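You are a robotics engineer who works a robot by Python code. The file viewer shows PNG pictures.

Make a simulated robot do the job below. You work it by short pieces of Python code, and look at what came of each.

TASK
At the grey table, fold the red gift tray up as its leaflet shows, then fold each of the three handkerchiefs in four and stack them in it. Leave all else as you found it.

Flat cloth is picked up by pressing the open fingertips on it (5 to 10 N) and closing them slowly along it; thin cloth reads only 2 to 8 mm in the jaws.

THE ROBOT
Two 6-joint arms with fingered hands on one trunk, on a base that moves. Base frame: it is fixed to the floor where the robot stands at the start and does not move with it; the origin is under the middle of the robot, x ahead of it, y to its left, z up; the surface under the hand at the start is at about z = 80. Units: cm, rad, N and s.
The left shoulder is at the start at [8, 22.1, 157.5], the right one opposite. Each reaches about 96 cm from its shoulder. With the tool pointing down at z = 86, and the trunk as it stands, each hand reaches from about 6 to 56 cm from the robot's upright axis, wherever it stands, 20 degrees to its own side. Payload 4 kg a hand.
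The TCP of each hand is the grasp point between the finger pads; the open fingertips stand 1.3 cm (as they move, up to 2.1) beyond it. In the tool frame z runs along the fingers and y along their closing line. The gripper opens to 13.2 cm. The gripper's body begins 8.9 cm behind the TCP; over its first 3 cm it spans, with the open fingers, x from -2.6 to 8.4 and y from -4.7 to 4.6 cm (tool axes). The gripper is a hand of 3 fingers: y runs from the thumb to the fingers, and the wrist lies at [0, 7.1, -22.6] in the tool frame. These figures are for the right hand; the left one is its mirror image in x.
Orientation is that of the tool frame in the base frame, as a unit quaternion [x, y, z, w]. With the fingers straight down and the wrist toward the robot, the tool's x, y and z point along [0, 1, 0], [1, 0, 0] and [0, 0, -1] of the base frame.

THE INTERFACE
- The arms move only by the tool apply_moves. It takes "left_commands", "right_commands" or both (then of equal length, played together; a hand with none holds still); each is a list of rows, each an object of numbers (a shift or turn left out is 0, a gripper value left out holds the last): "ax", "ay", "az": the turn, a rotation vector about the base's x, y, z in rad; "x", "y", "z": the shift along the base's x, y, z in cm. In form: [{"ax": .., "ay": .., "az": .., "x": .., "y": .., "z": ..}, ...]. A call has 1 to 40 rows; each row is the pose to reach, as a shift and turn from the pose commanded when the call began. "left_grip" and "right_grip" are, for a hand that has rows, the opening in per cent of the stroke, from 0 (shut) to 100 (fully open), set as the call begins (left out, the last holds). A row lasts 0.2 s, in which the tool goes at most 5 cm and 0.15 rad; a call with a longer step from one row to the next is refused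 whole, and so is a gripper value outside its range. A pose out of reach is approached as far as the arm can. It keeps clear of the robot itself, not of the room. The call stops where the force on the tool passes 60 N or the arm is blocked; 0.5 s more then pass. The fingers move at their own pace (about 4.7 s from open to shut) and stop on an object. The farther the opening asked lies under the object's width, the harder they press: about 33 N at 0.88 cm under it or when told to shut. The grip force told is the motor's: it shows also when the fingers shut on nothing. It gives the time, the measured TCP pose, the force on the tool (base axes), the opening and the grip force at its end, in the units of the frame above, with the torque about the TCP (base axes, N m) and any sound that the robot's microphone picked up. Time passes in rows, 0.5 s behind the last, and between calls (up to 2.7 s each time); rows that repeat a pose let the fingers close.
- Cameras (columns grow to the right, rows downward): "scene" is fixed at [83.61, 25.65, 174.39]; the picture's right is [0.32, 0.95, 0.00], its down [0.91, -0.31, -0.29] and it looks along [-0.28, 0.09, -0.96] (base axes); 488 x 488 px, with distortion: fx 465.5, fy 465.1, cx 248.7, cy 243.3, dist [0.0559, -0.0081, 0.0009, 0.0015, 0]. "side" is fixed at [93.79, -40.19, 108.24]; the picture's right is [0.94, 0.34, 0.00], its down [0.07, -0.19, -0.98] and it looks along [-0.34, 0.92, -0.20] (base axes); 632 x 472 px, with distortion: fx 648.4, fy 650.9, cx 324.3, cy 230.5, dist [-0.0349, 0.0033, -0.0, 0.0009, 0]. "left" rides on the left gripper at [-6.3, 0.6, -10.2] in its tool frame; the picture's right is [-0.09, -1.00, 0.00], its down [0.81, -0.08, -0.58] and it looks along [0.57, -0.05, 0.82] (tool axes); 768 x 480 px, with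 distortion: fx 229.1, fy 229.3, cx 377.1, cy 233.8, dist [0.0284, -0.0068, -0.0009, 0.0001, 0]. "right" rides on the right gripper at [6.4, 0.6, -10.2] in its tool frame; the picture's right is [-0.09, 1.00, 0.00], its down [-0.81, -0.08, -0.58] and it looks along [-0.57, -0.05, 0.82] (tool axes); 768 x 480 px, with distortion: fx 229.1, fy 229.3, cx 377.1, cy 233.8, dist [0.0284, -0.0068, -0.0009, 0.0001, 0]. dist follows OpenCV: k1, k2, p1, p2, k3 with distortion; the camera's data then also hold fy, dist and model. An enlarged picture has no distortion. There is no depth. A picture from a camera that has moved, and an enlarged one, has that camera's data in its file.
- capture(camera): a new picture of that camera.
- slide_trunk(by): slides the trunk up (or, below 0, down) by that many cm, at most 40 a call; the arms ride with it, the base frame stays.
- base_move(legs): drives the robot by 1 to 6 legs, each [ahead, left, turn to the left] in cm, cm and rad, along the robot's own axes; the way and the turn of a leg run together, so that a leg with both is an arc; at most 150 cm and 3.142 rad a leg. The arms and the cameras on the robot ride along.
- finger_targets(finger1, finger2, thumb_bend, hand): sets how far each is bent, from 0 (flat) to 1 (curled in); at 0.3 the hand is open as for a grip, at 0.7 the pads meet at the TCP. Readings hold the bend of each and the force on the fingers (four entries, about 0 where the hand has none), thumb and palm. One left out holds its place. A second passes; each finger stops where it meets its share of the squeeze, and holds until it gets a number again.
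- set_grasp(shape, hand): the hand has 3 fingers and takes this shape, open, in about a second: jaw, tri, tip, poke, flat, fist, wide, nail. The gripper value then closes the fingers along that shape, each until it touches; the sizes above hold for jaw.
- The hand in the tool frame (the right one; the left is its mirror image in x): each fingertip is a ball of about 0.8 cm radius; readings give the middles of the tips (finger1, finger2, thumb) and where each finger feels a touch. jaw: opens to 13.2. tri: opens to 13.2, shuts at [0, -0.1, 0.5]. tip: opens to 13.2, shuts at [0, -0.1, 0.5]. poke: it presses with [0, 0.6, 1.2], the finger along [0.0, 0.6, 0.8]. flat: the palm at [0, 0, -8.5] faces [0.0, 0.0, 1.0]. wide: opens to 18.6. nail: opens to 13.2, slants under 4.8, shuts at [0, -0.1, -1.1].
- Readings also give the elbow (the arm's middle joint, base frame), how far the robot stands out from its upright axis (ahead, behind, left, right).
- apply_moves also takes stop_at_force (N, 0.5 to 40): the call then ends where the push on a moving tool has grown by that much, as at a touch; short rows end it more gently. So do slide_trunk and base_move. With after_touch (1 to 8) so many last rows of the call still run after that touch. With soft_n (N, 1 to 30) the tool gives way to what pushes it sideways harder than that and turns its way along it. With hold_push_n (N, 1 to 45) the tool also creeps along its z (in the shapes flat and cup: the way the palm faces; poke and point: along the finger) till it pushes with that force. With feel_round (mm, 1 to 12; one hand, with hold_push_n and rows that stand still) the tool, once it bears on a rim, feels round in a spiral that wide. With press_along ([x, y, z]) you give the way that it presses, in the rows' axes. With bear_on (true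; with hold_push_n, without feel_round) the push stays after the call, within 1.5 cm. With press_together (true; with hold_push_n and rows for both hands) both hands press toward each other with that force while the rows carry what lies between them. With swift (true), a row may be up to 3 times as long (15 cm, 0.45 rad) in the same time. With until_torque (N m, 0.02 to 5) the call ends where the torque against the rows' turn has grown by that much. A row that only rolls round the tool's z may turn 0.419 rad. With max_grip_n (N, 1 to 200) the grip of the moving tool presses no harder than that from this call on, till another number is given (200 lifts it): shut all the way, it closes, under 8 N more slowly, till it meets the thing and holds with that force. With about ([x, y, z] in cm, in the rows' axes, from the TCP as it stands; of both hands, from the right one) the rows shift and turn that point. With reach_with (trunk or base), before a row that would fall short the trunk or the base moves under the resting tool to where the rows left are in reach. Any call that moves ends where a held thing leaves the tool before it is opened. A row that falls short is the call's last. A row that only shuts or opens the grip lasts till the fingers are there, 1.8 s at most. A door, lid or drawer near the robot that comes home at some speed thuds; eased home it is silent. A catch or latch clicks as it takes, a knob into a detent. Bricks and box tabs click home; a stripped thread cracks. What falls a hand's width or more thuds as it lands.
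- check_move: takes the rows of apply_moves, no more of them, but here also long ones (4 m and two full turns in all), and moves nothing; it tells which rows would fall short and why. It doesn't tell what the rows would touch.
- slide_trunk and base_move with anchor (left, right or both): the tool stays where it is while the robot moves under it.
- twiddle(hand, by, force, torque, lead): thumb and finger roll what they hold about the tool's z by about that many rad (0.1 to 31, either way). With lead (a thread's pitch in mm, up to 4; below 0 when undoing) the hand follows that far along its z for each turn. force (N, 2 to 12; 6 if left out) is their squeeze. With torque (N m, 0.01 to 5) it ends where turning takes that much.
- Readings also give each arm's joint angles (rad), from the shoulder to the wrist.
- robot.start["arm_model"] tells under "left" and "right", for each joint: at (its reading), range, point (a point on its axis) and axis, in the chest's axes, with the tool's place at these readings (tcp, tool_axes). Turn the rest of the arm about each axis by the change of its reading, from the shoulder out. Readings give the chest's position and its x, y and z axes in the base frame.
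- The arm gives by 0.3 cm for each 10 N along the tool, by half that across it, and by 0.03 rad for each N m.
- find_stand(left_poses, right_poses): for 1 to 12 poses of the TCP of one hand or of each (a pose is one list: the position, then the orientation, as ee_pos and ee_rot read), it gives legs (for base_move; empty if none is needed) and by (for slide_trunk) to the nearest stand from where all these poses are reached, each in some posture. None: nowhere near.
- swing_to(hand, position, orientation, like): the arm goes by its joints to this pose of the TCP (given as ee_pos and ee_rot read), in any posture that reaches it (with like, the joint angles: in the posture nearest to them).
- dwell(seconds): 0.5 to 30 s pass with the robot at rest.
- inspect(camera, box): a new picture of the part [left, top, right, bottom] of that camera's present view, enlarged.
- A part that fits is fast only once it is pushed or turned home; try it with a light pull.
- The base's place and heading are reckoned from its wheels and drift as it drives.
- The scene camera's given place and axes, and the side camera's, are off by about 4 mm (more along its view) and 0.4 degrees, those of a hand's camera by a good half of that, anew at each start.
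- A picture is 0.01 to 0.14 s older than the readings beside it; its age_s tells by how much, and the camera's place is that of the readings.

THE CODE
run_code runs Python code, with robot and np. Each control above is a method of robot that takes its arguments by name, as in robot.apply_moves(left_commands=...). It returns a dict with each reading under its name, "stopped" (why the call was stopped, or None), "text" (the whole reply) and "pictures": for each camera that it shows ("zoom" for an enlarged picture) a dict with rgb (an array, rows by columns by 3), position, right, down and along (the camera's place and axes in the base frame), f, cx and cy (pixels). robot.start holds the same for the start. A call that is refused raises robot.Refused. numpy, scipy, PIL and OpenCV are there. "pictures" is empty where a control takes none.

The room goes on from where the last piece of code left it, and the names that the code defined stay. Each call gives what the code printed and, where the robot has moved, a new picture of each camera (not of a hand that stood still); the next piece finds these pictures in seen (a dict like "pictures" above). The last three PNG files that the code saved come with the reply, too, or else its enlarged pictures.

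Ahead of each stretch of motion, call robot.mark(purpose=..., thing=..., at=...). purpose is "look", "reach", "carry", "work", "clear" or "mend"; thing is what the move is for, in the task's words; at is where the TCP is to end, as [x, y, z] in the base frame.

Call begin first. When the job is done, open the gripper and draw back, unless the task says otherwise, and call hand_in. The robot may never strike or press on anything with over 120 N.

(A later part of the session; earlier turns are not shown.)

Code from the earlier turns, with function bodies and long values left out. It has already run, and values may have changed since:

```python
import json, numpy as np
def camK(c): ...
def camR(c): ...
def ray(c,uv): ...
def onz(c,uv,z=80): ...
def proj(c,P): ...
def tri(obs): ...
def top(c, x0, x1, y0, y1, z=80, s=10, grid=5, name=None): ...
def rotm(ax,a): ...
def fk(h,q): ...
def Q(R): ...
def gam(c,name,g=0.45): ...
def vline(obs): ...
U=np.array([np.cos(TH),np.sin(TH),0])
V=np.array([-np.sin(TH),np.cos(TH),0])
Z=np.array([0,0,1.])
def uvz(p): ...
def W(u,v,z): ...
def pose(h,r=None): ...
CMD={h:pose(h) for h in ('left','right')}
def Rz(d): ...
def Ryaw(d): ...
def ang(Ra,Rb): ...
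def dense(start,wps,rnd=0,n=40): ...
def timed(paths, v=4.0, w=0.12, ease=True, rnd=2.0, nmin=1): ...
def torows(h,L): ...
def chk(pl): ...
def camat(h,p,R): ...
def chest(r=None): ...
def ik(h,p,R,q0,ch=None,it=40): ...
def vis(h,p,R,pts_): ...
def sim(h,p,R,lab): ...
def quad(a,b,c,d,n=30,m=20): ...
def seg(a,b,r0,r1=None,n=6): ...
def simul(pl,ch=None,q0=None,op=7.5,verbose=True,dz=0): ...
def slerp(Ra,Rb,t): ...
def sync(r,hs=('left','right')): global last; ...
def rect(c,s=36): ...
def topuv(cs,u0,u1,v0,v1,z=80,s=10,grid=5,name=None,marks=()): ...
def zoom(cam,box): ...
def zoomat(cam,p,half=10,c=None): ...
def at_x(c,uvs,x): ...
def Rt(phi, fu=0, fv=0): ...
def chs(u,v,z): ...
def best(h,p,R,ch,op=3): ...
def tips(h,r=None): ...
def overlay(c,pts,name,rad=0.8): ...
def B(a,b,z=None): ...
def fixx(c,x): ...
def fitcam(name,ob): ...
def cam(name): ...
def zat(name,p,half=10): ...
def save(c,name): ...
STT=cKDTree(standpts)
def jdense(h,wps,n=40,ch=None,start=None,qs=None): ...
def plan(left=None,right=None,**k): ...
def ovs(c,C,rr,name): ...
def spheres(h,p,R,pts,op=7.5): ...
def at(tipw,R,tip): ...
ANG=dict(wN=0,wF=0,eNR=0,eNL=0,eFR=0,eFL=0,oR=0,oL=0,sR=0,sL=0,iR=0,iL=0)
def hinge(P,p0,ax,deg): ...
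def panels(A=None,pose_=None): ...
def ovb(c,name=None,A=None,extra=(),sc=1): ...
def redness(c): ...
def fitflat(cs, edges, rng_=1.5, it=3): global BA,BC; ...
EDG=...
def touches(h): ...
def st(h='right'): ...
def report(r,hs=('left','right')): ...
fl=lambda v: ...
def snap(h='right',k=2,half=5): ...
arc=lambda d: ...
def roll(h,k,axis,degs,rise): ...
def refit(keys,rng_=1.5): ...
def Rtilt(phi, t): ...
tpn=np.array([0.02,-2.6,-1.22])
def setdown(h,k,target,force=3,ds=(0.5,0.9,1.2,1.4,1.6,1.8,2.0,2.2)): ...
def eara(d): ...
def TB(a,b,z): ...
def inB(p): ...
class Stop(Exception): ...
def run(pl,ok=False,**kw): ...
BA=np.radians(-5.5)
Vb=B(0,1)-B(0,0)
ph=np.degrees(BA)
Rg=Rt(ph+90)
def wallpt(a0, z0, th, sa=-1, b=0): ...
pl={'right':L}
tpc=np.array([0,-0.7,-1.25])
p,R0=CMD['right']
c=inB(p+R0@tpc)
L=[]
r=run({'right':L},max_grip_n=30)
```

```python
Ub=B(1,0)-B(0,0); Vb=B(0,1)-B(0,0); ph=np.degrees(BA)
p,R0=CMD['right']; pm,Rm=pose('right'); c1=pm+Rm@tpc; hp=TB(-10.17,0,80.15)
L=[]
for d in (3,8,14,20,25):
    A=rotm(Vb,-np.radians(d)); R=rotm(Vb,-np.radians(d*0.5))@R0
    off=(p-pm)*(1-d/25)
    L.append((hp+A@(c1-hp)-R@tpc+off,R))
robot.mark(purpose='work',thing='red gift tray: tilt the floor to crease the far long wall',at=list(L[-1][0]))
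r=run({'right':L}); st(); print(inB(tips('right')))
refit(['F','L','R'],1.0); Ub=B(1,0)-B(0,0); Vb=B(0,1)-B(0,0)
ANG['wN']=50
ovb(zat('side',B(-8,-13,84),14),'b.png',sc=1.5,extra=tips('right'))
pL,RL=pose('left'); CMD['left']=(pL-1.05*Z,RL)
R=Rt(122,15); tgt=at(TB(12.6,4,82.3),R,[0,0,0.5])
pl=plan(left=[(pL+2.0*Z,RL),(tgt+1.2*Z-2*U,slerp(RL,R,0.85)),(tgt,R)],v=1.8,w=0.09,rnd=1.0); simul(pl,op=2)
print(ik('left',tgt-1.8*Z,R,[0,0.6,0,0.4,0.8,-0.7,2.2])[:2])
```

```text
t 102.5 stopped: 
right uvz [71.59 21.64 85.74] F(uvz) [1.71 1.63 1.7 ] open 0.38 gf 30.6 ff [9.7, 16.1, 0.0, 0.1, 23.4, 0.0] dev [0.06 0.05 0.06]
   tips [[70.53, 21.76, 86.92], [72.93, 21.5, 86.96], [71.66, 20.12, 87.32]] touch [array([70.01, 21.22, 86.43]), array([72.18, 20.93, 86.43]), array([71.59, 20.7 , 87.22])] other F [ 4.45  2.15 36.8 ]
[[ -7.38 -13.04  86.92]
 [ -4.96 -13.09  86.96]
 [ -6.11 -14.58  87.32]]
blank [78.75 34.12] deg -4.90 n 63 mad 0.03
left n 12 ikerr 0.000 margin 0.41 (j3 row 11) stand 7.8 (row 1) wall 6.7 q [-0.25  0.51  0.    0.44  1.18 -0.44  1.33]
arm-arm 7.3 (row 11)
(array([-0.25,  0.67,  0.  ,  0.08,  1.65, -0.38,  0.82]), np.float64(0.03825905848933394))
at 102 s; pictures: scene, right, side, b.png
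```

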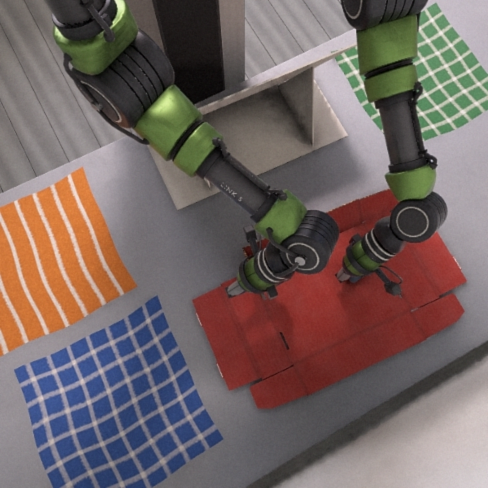

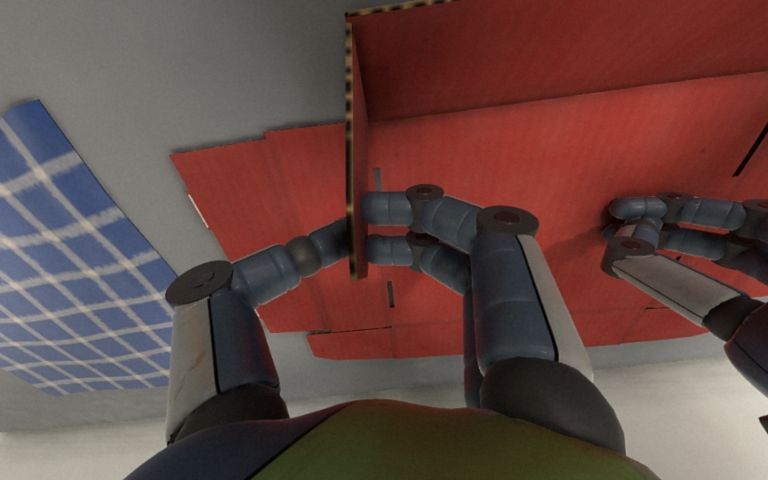

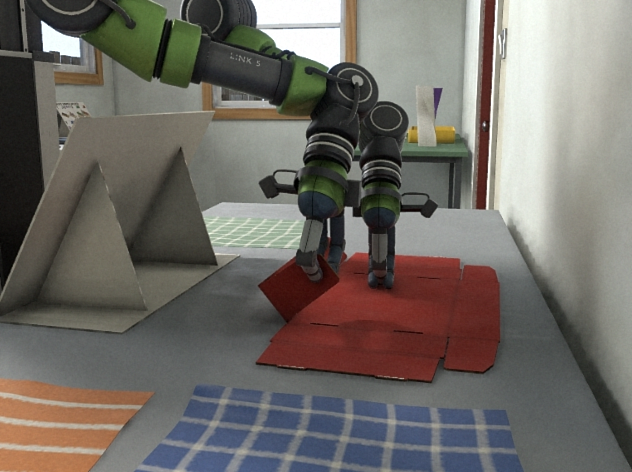

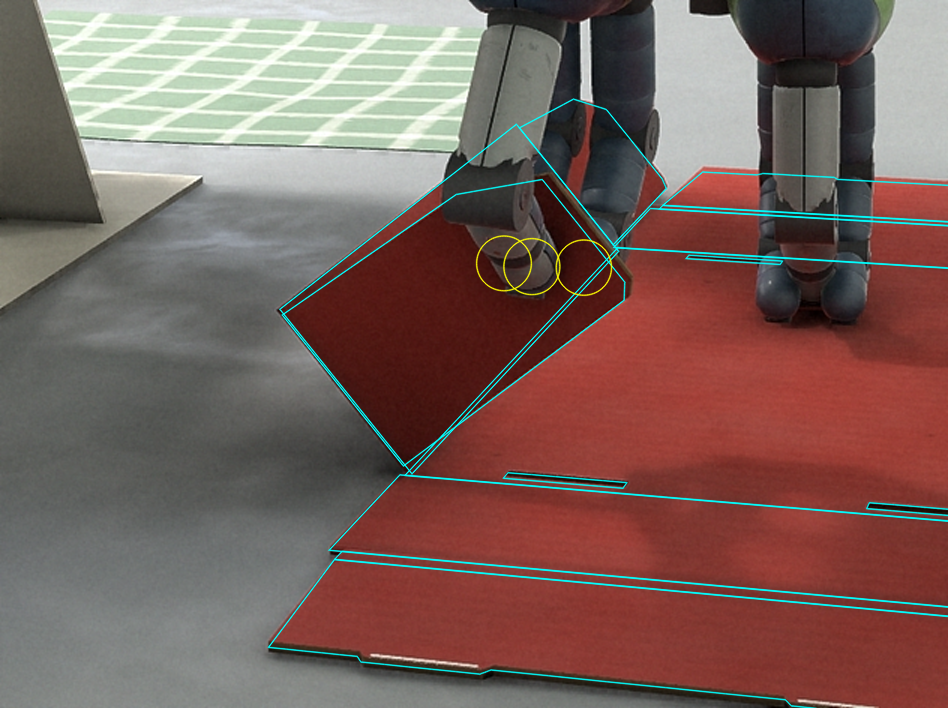

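```python
def ikc(h,p,R,q0,dz=0):
    ch=chest(); ch=(ch[0]+dz*Z,ch[1]); q,e,mg,pts=ik(h,p,R,q0,ch); C,rr=spheres(h,p,R,pts,3)
    return 'e%.3f j4 %.2f mg %.2f(j%d) cl %.1f'%(e,q[3],mg.min(),mg.argmin(),(STT.query(C)[0]-rr).min())
for dz in (0,-2.5,-4):
    print('dz',dz)
    for phi,fu,b in ((122,12,5),(150,10,5),(150,14,6)):
        R=Rt(phi,fu); print(' Lfar',phi,fu,ikc('left',at(TB(12.6,b,80.6),R,[0,0,0.5]),R,[0,0.6,0,0.4,0.8,-0.7,2.2],dz))
    for phi,t,y in ((175,5,-5.4),(175,4,-7.4),(160,5,-6)):
        R=Rtilt(phi,t); print(' Rfar',phi,t,y,ikc('right',at(TB(16.8,-8,81.2),R,[0,y,0.45]),R,[-0.3,0.6,0,0.5,-0.3,-0.4,-2.5],dz))
    R=Rt(90); print(' Lhold',ikc('left',TB(0,7,80.5),R,[0,0.2,0,0.9,0.8,-1.1,1.4],dz))
    R=Rtilt(-5,8); print(' Rnear',ikc('right',at(TB(-14.4,-7,83),R,tpn),R,[-0.4,0,0,1.2,0.2,-1.8,0.4],dz),ikc('right',at(TB(-8,-7,85),R,tpn),R,[-0.4,0,0,1.2,0.2,-1.8,0.4],dz))
```

```text
dz 0
 Lfar 122 12 e0.053 j4 0.37 mg 0.33(j3) cl 20.6
 Lfar 150 10 e0.019 j4 0.21 mg 0.18(j3) cl 18.2
 Lfar 150 14 e0.003 j4 0.21 mg 0.18(j3) cl 17.1
 Rfar 175 5 -5.4 e0.025 j4 0.10 mg 0.06(j3) cl 21.1
 Rfar 175 4 -7.4 e0.000 j4 0.53 mg 0.50(j3) cl 16.7
 Rfar 160 5 -6 e0.059 j4 -0.05 mg -0.09(j3) cl 21.3
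 Lhold e0.000 j4 0.74 mg 0.70(j3) cl 10.4
 Rnear e0.000 j4 1.14 mg 0.28(j5) cl 4.9 e0.000 j4 1.01 mg 0.25(j5) cl 9.4
dz -2.5
 Lfar 122 12 e0.000 j4 0.51 mg 0.47(j3) cl 14.5
 Lfar 150 10 e0.000 j4 0.59 mg 0.56(j3) cl 12.7
 Lfar 150 14 e0.000 j4 0.66 mg 0.63(j3) cl 10.7
 Rfar 175 5 -5.4 e0.000 j4 0.58 mg 0.52(j6) cl 16.0
 Rfar 175 4 -7.4 e0.000 j4 0.77 mg 0.51(j6) cl 12.3
 Rfar 160 5 -6 e0.000 j4 0.46 mg 0.43(j3) cl 17.9
 Lhold e0.000 j4 0.92 mg 0.83(j5) cl 7.3
 Rnear e0.000 j4 1.26 mg 0.20(j5) cl 2.9 e0.000 j4 1.13 mg 0.16(j5) cl 6.8
dz -4
 Lfar 122 12 e0.000 j4 0.67 mg 0.64(j3) cl 11.6
 Lfar 150 10 e0.000 j4 0.73 mg 0.43(j6) cl 10.2
 Lfar 150 14 e0.000 j4 0.78 mg 0.53(j6) cl 8.4
 Rfar 175 5 -5.4 e0.000 j4 0.71 mg 0.47(j6) cl 13.1
 Rfar 175 4 -7.4 e0.000 j4 0.86 mg 0.47(j6) cl 10.0
 Rfar 160 5 -6 e0.000 j4 0.63 mg 0.60(j3) cl 14.4
 Lhold e0.000 j4 1.00 mg 0.79(j5) cl 5.5
 Rnear e0.000 j4 1.32 mg 0.15(j5) cl 1.8 e0.000 j4 1.20 mg 0.11(j5) cl 5.4
at 102 s; pictures: none, as the robot has not moved
```

```python
robot.mark(purpose='reach',thing='far long wall of the tray: hold it down',at=list(TB(12.6,5,81.6)))
r=robot.slide_trunk(by=-2.5,anchor='both'); last=r; report(r); print(r['chest position'],r['text'][-400:])
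```

```text
t 103.5 stopped: 
left uvz [78.06 39.83 80.86] F(uvz) [ 5.33  1.39 34.7 ] open 0.0 gf 32.8 ff [0.0, 0.0, 0.1, 0.0, 37.1, 0.0] dev [-0.01  0.01  1.05]
right uvz [71.56 21.67 85.76] F(uvz) [1.99 1.47 2.3 ] open 0.36 gf 29.2 ff [9.8, 15.3, 0.1, 0.0, 22.9, 0.1] dev [0.03 0.07 0.08]
[22.19, 37.87, 155.21] ], [-0.7, -0.6, -0.7], [0.05, -0.89, -1.63]]
right_joint angles: [-0.436, 0.119, 0.0, 1.265, -0.56, -1.787, -1.07]
right_elbow: [40.5, 22.1, 118.4]
trunk travel left (down, up): [-80.3, 3.7]
robot x, y, heading: [22.23, 37.84, 0.169]
stands out: [58.0, 29.0, 30.0, 32.0]
chest position: [22.19, 37.87, 155.21]
chest axes: [[0.9861, 0.1661, 0.0002], [-0.1661, 0.9861, -0.0002], [-0.0002, 0.0002, 1.0]]
at 103 s; pictures: scene, side
```

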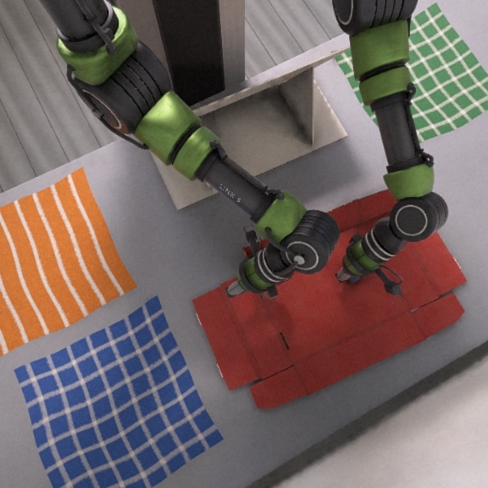

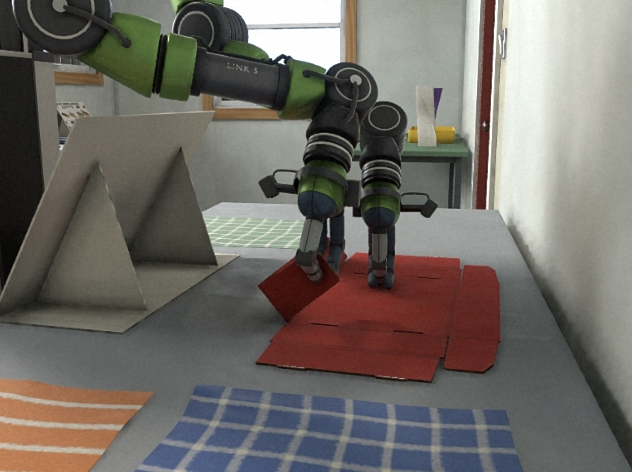

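```python
pL,RL=pose('left'); CMD['left']=(pL-1.0*Z,RL)
R=Rt(122,12); tgt=at(TB(12.6,5,82.4),R,[0,0,0.2])
pl=plan(left=[(pL+2.2*Z,RL),(tgt+1.0*Z-2*U,slerp(RL,R,0.85)),(tgt,R)],v=1.8,w=0.09,rnd=1.0); simul(pl,op=2)
r=run(pl); st('left'); refit(['F','L','R']); Ub=B(1,0)-B(0,0); Vb=B(0,1)-B(0,0); tb=inB(tips('left')); print(tb,r['left_fingertips'])
e=12.5-tb[:,0].mean()
p,R=CMD['left']
r=run({'left':[(p+e*Ub-0.4*Z,R)]*7},hold_push_n=32,press_along=[0,0,-1],bear_on=True); st('left'); print(inB(tips('left')),r['chest position'],uvz(r['right_contact_force']))
```

```text
left n 12 ikerr 0.000 margin 0.62 (j3 row 11) stand 5.3 (row 1) wall 5.9 q [-0.23  0.45  0.    0.65  0.9  -0.56  1.65]
arm-arm 8.2 (row 2)
t 106.5 stopped: 
left uvz [91.1  38.14 82.06] F(uvz) [1.11 0.51 0.5 ] open 0.0 gf 2.9 ff [0.0, 0.0, 0.1, 0.0, 0.1, 0.0] dev [-0.83  0.11 -0.54]
   tips [[92.54, 38.21, 82.24], [90.44, 36.92, 81.83], [90.99, 38.18, 82.24]] touch [] other F [ 0.81 -0.04  2.3 ]
blank [78.4  33.75] deg -4.07 n 54 mad 0.01
[[13.55  5.43 82.24]
 [11.55  4.   81.83]
 [12.01  5.3  82.24]] [[-1.27, -0.7, 0.1], [1.23, -0.67, 0.1], [0.04, 0.08, -0.2]]
t 108.6 stopped: 
left uvz [91.9  37.46 80.98] F(uvz) [-3.77 -8.06 36.8 ] open 0.0 gf 32.7 ff [0.1, 0.1, 0.0, 0.0, 51.9, 0.0] dev [0. 0. 0.]
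   tips [[93.31, 37.42, 81.37], [91.31, 36.11, 81.18], [91.45, 38.09, 81.44]] touch [None, None, array([91.3 , 37.84, 80.9 ])] other F [2.45 1.8  2.2 ]
[[14.37  4.7  81.37]
 [12.47  3.25 81.18]
 [12.48  5.23 81.44]] [22.0, 37.65, 155.21] [2.45 1.8  2.2 ]
at 109 s; pictures: scene, left, side, 290_zoom.png, 292_zoom.png
```

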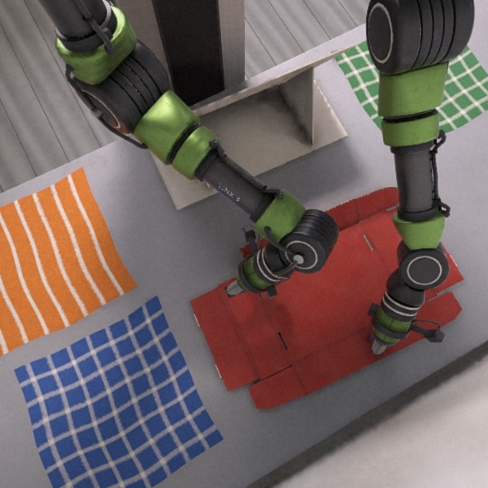

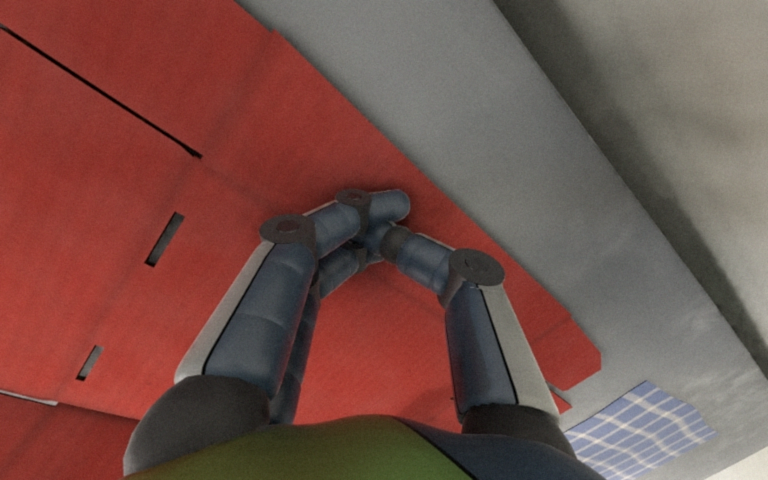

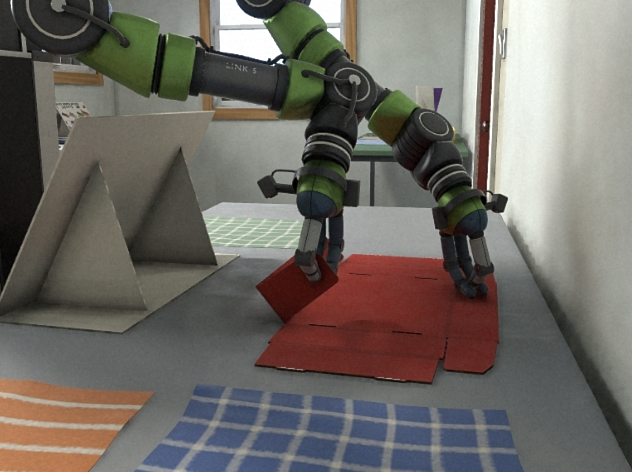

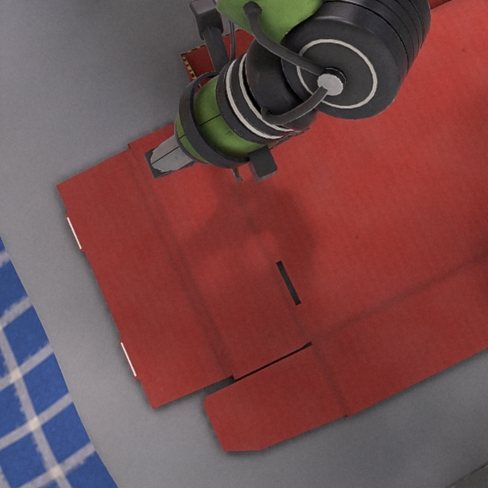

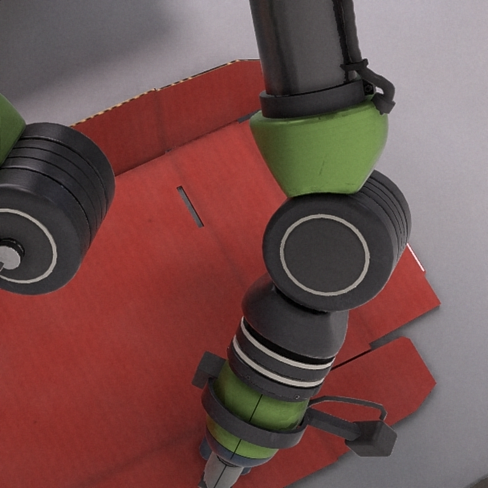

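```python
refit(['F','L','R']); Ub=B(1,0)-B(0,0); Vb=B(0,1)-B(0,0)
CMD['right']=pose('right'); pR,RR=CMD['right']; cR=pR+RR@tpc; hp=TB(10.17,0,80.15)
def x3(ds):
    L=[]
    for d in ds:
        R=rotm(Vb,np.radians(d*0.4))@RR; L.append((hp+rotm(Vb,np.radians(d))@(cR-hp)-R@tpc,R))
    return {'right':L}
pl=x3([1.5,5,10,15,20,25,30,35,40,44,47,48]); simul(pl,op=2); print(chk(pl)['text'][:200])
```

```text
blank [78.43 33.75] deg -4.24 n 52 mad 0.01
right n 12 ikerr 0.000 margin 0.01 (j5 row 8) stand 5.2 (row 0) wall 7.2 q [-0.29  0.6   0.    0.79 -0.55 -1.97 -1.4 ]
arm-arm 8.6 (row 1)
every row is in reach
right fingertips at the last pose, as now bent (base frame): [[76.0, 34.8, 97.3], [78.3, 34.9, 96.4], [77.4, 33.4, 97.1]]
at 109 s; pictures: scene, side, 296_zoom.png, 298_zoom.png
```

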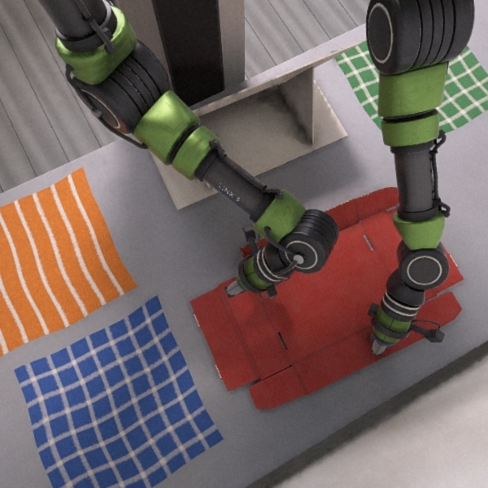

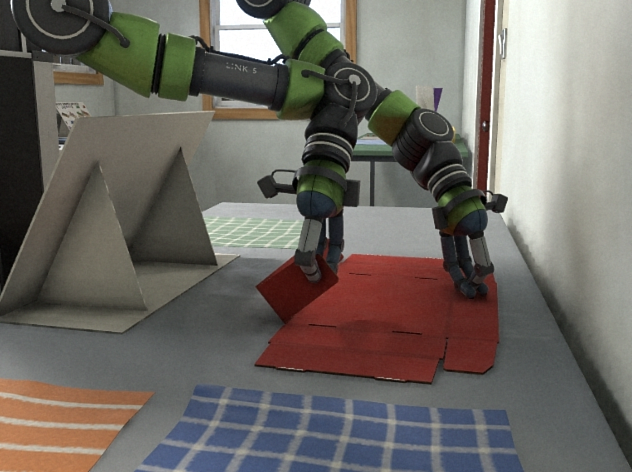

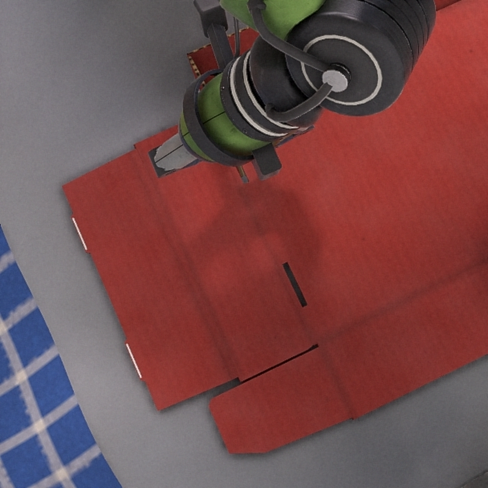

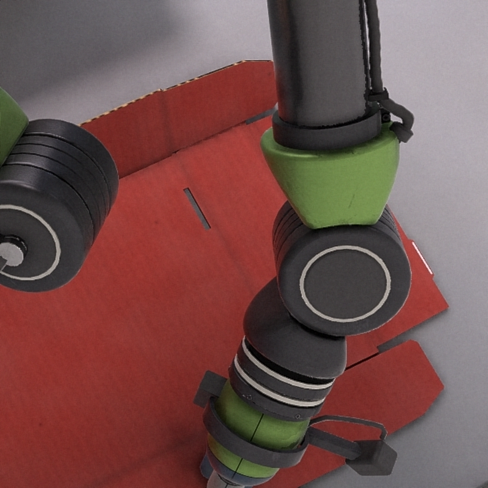

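```python
def x3(ds):
    L=[]
    for d in ds:
        R=rotm(Vb,np.radians(d*0.25))@RR; L.append((hp+rotm(Vb,np.radians(d))@(cR-hp)-R@tpc,R))
    return {'right':L}
pl=x3([1.5,5,10,15,20,25,30,35,40,44,47,48]); simul(pl,op=2)
robot.mark(purpose='work',thing='red gift tray: tilt the floor to crease the far long wall',at=list(pl['right'][-1][0]))
r=run(pl); st()
save(zat('side',B(5,-10,87),20),'a.png')
```

```text
right n 12 ikerr 0.000 margin 0.03 (j5 row 8) stand 5.2 (row 0) wall 9.7 q [-0.31  0.5   0.    1.   -0.58 -1.97 -1.37]
arm-arm 8.6 (row 0)
t 111.4 stopped: 
right uvz [81.48 20.75 95.71] F(uvz) [-4.79  1.06  3.7 ] open 0.33 gf 29.8 ff [15.1, 9.5, 0.0, 0.0, 23.7, 0.0] dev [-0.22 -0.01 -0.03]
   tips [[80.79, 20.76, 97.56], [82.92, 20.5, 96.64], [81.68, 19.1, 97.09]] touch [array([80.59, 20.1 , 96.93]), array([82.61, 19.95, 96.16]), array([81.82, 19.69, 97.05])] other F [ 2.37 -8.95 31.4 ]
at 111 s; pictures: scene, right, side, a.png
```

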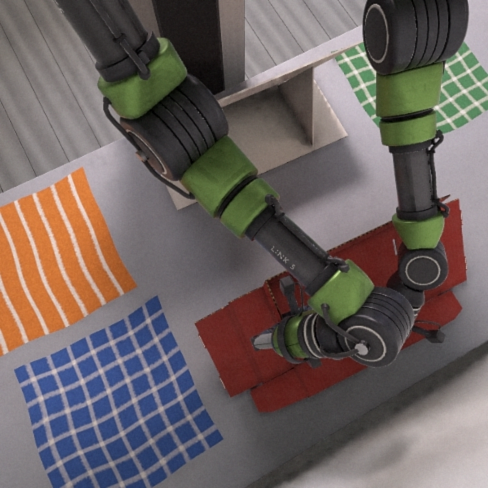

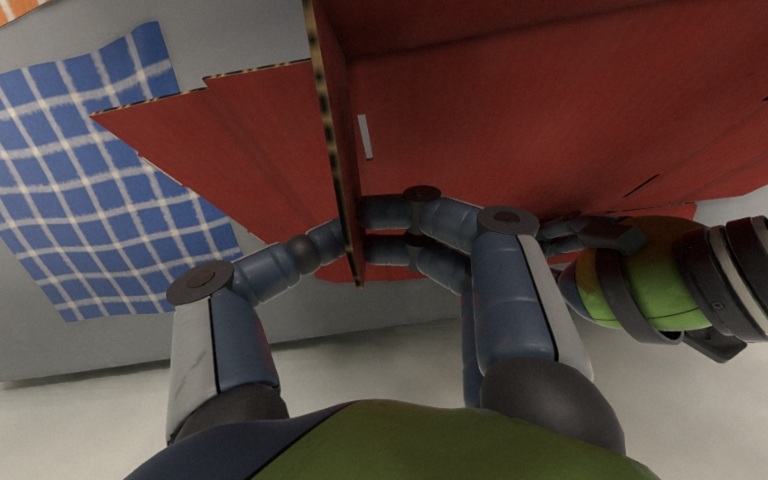

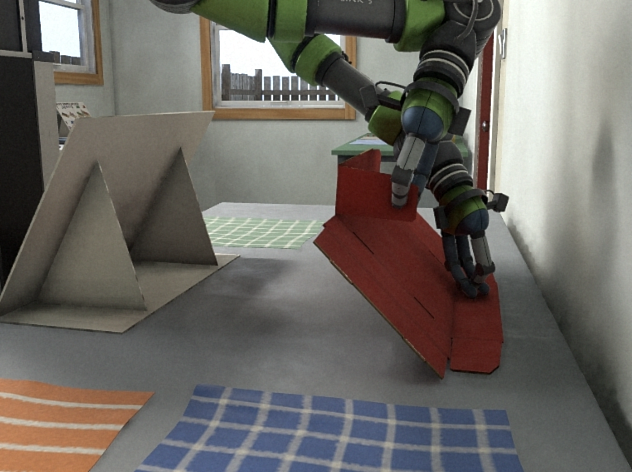

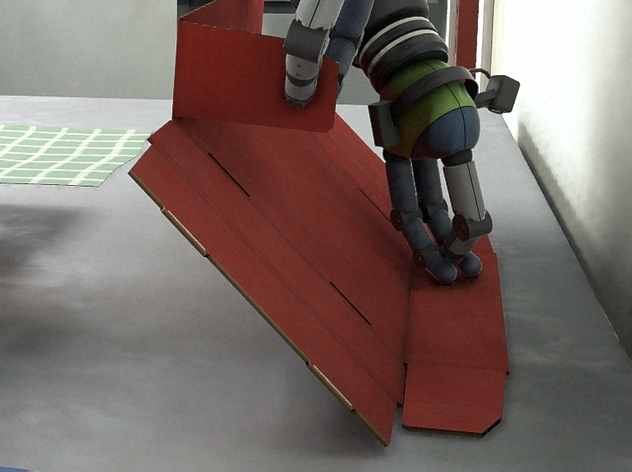

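```python
r=run(x3([46,42,37,32,27,23,21])); st()
pL,RL=pose('left'); CMD['left']=(pL-0.9*Z+0.3*V,RL)
Rh=Rt(ph+90); tgt=TB(0,7.5,83.2)
LL=plan(left=[(pL+4*Z,RL),(TB(6,6.5,85.5),slerp(RL,Rh,0.5)),(tgt,Rh)],v=2.0,w=0.09,rnd=1.0)['left']
LR=x3([21,20,17,12,7,3,0.5,0])['right']; LR+= [LR[-1]]*(len(LL)-len(LR)); print(len(LL),len(LR))
pl={'left':LL,'right':LR}; simul(pl,op=3)
robot.mark(purpose='work',thing='red gift tray: lay the floor down and hold it',at=list(tgt))
r=run(pl,left_grip=35,ok=True); st('left')
save(zat('side',B(5,-10,83),20),'a.png')
```

```text
t 113.9 stopped: 
right uvz [74.91 21.26 91.14] F(uvz) [ 1.9  -0.74  0.5 ] open 0.29 gf 30.0 ff [8.2, 15.0, 0.0, 0.0, 23.7, 0.0] dev [ 0.03 -0.01 -0.08]
   tips [[73.83, 21.29, 92.62], [76.33, 21.02, 92.26], [74.94, 19.62, 92.55]] touch [array([73.87, 20.6 , 92.11]), array([76.18, 20.4 , 91.79]), array([74.94, 20.27, 92.51])] other F [-0.61 -7.41 33.6 ]
12 12
left n 12 ikerr 0.000 margin 0.40 (j3 row 0) stand 6.7 (row 11) wall 5.6 q [-0.15  0.23  0.    1.05  0.73 -1.31  1.44]
right n 12 ikerr 0.000 margin 0.07 (j5 row 0) stand 4.8 (row 7) wall 19.1 q [-0.44  0.12  0.    1.28 -0.56 -1.8  -1.08]
arm-arm 8.4 (row 2)
t 117.5 stopped: 
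left uvz [78.42 41.55 82.93] F(uvz) [ 1.97 -0.35  0.6 ] open 4.54 gf 0.1 ff [0.0, 0.1, 0.0, 0.0, 0.1, 0.1] dev [-0.81  0.33 -0.27]
right uvz [71.51 21.63 85.65] F(uvz) [1.23 0.08 1.6 ] open 0.32 gf 30.4 ff [11.8, 11.4, 0.1, 0.0, 22.9, 0.1] dev [ 0.06  0.11 -0.13]
   tips [[79.84, 44.45, 82.54], [77.5, 44.74, 82.4], [78.06, 38.35, 82.54]] touch [] other F [1.23 0.08 1.6 ]
at 118 s; pictures: scene, right, left, side, a.png
```

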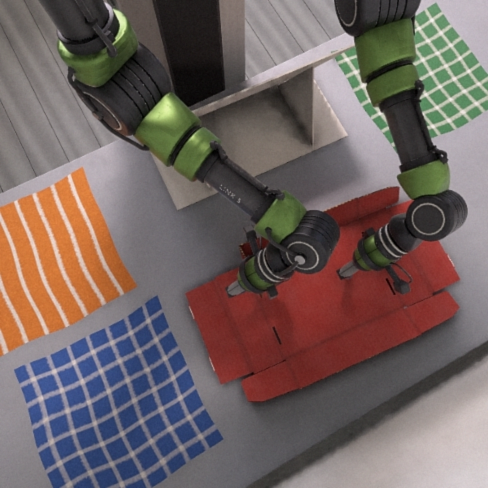

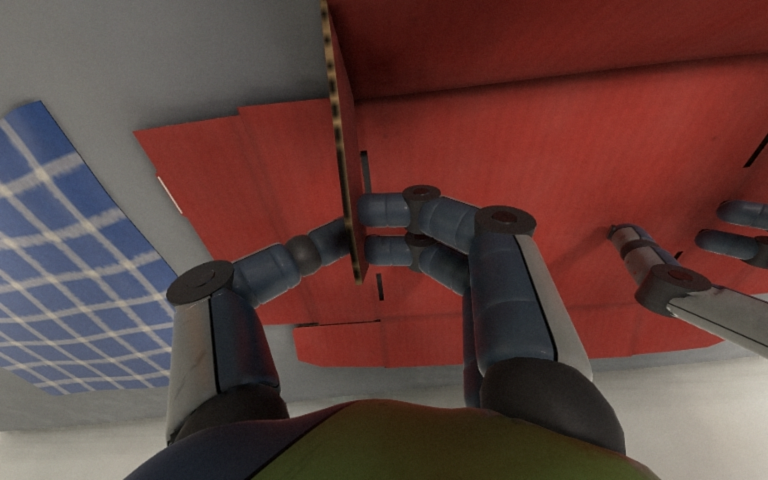

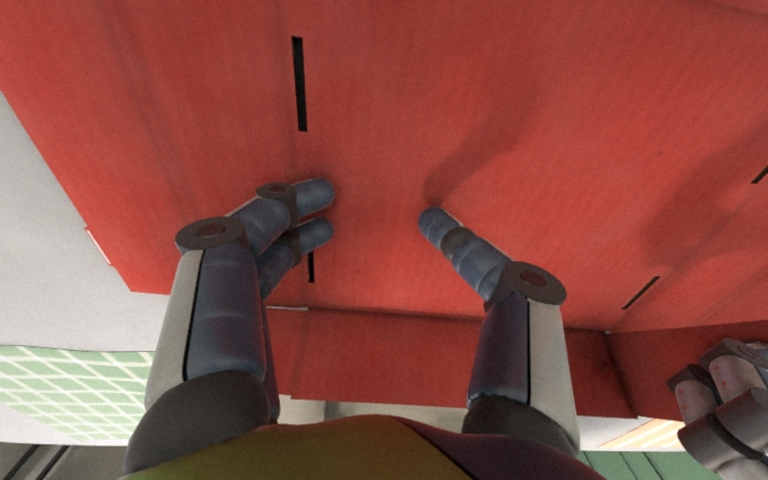

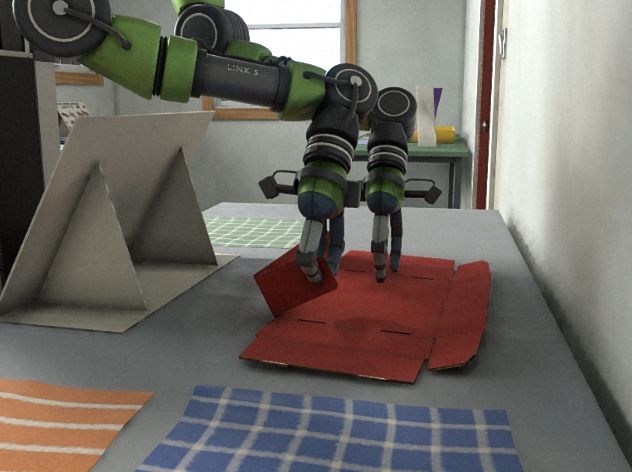

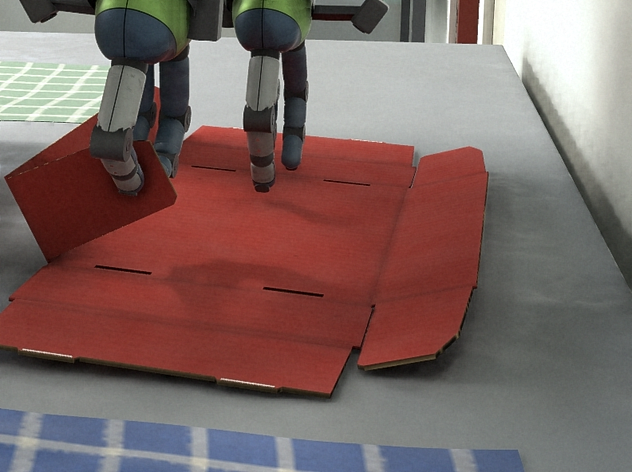

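```python
p,R=CMD['left']
r=run({'left':[(p-d*Z,R) for d in (0.4,0.7,0.7,0.7,0.7,0.7,0.7)]},hold_push_n=34,press_along=[0,0,-1],bear_on=True); st('left')
robot.mark(purpose='work',thing='near right ear of the tray: let go and push it back straight',at=list(TB(-13,-20,84)))
r=run({'right':[CMD['right']]*4},right_grip=24,max_grip_n=200); st()
EDG['ends']=[((9.6,-26.2),(9.9,-20.6)),((9.9,20.6),(9.6,26.2)),((-9.6,26.2),(-9.9,20.6)),((-9.9,-20.6),(-9.6,-26.2))]
EDG['Rs']=[((9.59,-26.2),(9.93,-20.6)),((-9.93,-20.6),(-9.59,-26.2)),((-10.33,-13.9),(-10.33,-19.6))]
EDG['Ls']=[((9.93,20.6),(9.59,26.2)),((-9.59,26.2),(-9.93,20.6)),((-10.33,19.6),(-10.33,13.9))]
def setB():
    global Ub,Vb,ph
    Ub=B(1,0)-B(0,0); Vb=B(0,1)-B(0,0); ph=np.degrees(BA)
refit(['L','R','Rs','Ls'],2.0); setB()
ANG.update(wN=50,wF=18,eNR=62)
ovb(zat('side',B(0,-13,83),20),'b.png',sc=2,extra=tips('right')); ovb(zat('scene',B(0,0),32),'a.png',sc=2); ovb(cam('right'),'c.png',sc=1.5)
```

```text
t 119.2 stopped: 
left uvz [78.53 41.4  81.68] F(uvz) [-3.9  0.9 34.9] open 4.75 gf 0.0 ff [7.0, 11.4, 0.0, 0.0, 15.7, 0.0] dev [0. 0. 0.]
   tips [[79.94, 44.3, 81.27], [77.6, 44.58, 81.12], [78.17, 38.2, 81.32]] touch [array([79.77, 44.43, 80.2 ]), array([77.5 , 44.64, 80.28]), array([78.05, 38.06, 80.28])] other F [-1.77 -0.8  -4.2 ]
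t 123.3 stopped: 
right uvz [71.43 21.65 85.47] F(uvz) [ 0.23 -0.45  0.9 ] open 3.98 gf 0.1 ff [0.1, 0.1, 0.0, 0.1, 0.2, 0.0] dev [-0.02  0.13 -0.31]
   tips [[70.64, 24.21, 86.62], [72.91, 23.85, 86.51], [71.09, 18.23, 86.64]] touch [] other F [-3.18  0.97 33.6 ]
blank [77.65 33.22] deg -4.85 n 69 mad 0.02
at 126 s; pictures: scene, right, left, side, b.png, a.png, c.png
```

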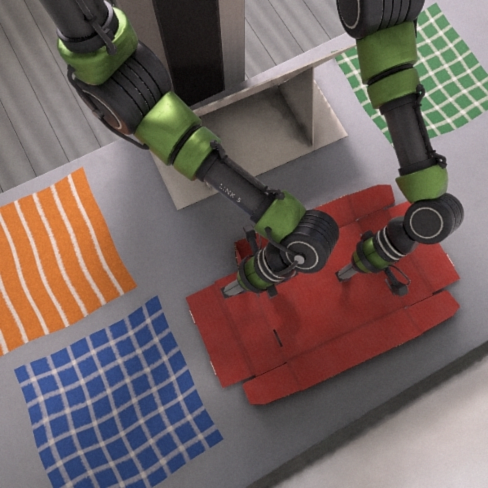

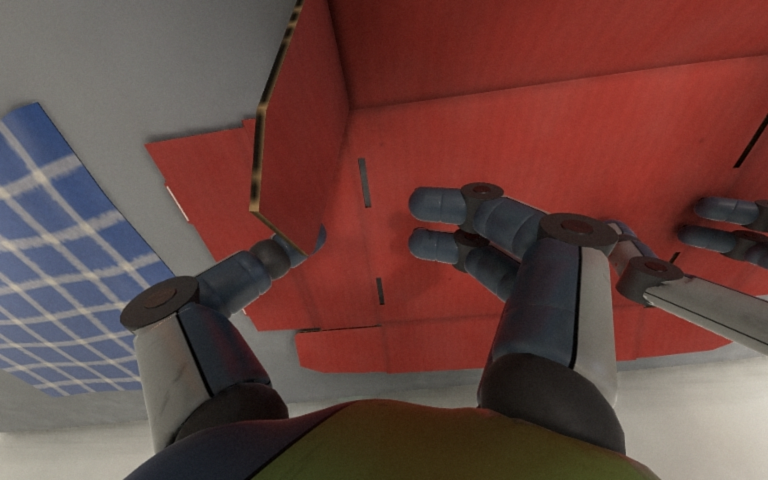

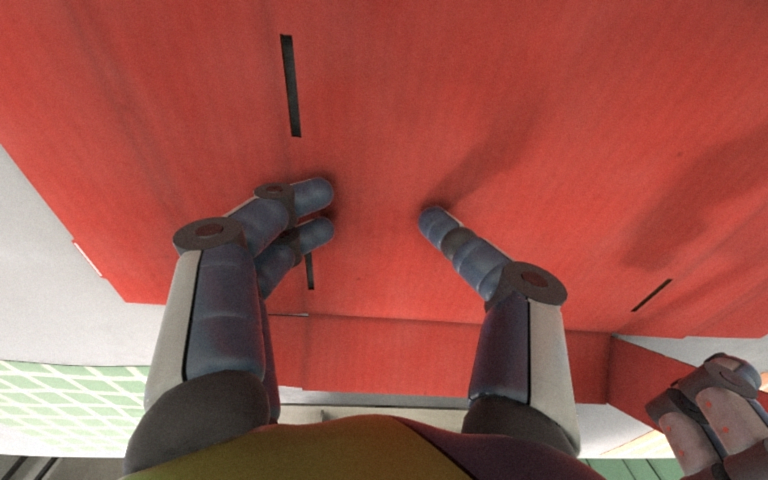

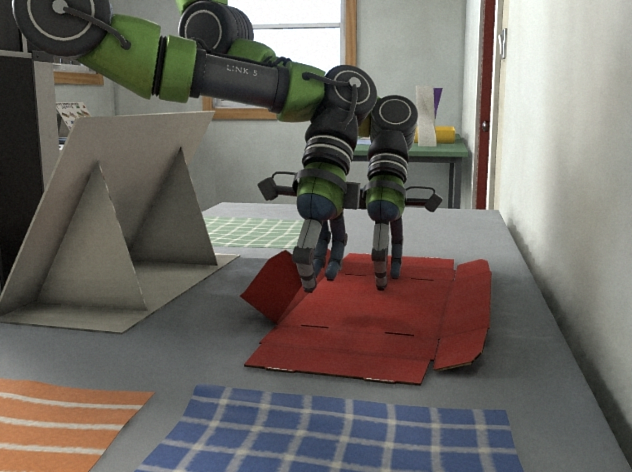

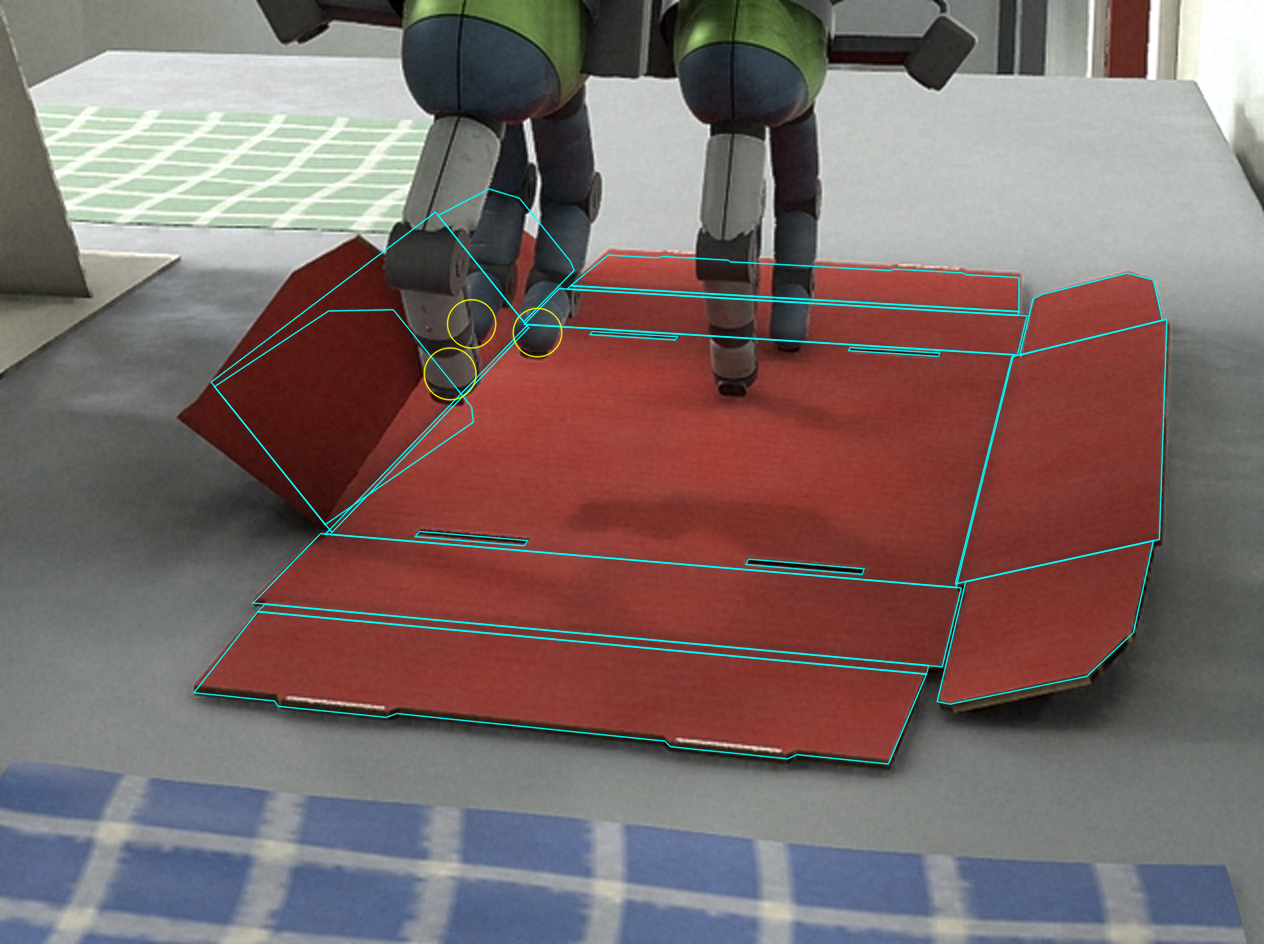

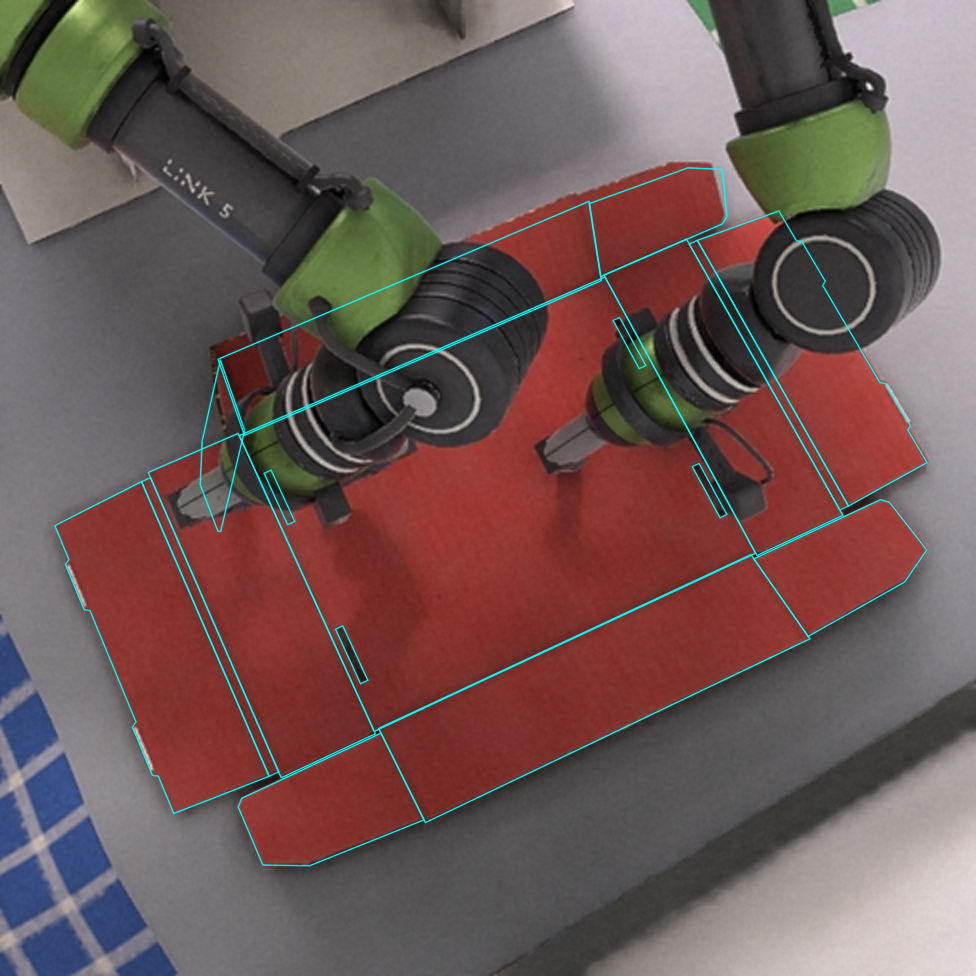

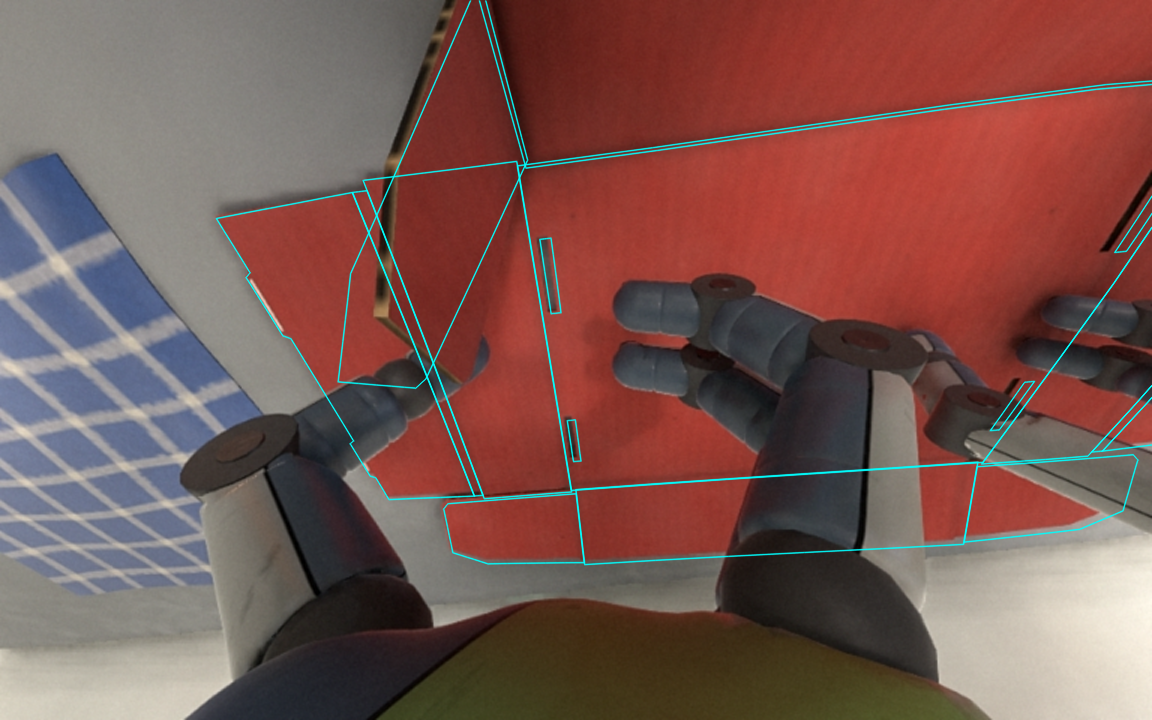

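```python
ANG.update(wN=37,wF=18,eNR=66)
ovb(zat('side',B(-10,-13,84),10),'b.png',sc=1.5)
def WP(th,s_,n_,b,sa=-1):
    t=np.radians(th); return TB(sa*(10.17+s_*np.cos(t)-n_*np.sin(t)),b,80.15+s_*np.sin(t)+n_*np.cos(t))
def EP(th,psi,d,s_,off,sa=-1,sb=-1):
    # point by an ear: d from its crease, s_ up the wall, off = distance on its inner side
    p=np.radians(psi); return WP(th,s_,d*np.sin(p)+off*np.cos(p),sb*(13.08+d*np.cos(p)-off*np.sin(p)),sa)
tT=np.array([-0.03,-7.45,0.37]); tA=np.array([-1.21,7.37,0.56]); tB=np.array([1.22,7.41,0.58])
def Rlean(phi,lean,tilt=0):
    R=Rt(ph+phi); R=rotm(R[:,0],-np.radians(tilt))@R; return rotm(R[:,1],np.radians(lean))@R
for lean in (0,10,16,22):
    R=Rlean(114,lean,-3); p=at(EP(37,3,7,3.5,0.95),R,tT)
    print(lean,R[:,2]@U,inB(p+R@tA),inB(p+R@tB),ikc('right',p,R,last['right_joint angles']),ikc('right',p,R,last['right_joint angles'],2.5))
```

```text
0 0.017167444342598388 [-17.11  -6.03  82.34] [-19.35  -6.98  82.32] e0.000 j4 1.52 mg 0.39(j5) cl 0.1 e0.000 j4 1.42 mg 0.45(j5) cl 1.3
10 -0.14713349187785243 [-17.15  -6.06  82.14] [-19.37  -6.98  82.54] e0.000 j4 1.41 mg 0.29(j5) cl 0.1 e0.000 j4 1.30 mg 0.36(j5) cl 1.8
16 -0.24388377579134887 [-17.19  -6.08  82.02] [-19.36  -6.97  82.67] e0.000 j4 1.32 mg 0.24(j5) cl 0.5 e0.000 j4 1.21 mg 0.31(j5) cl 2.4
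22 -0.33796201802131415 [-17.25  -6.11  81.91] [-19.35  -6.95  82.8 ] e0.000 j4 1.22 mg 0.20(j5) cl 1.5 e0.000 j4 1.09 mg 0.27(j5) cl 3.4
at 128 s; pictures: b.png
```

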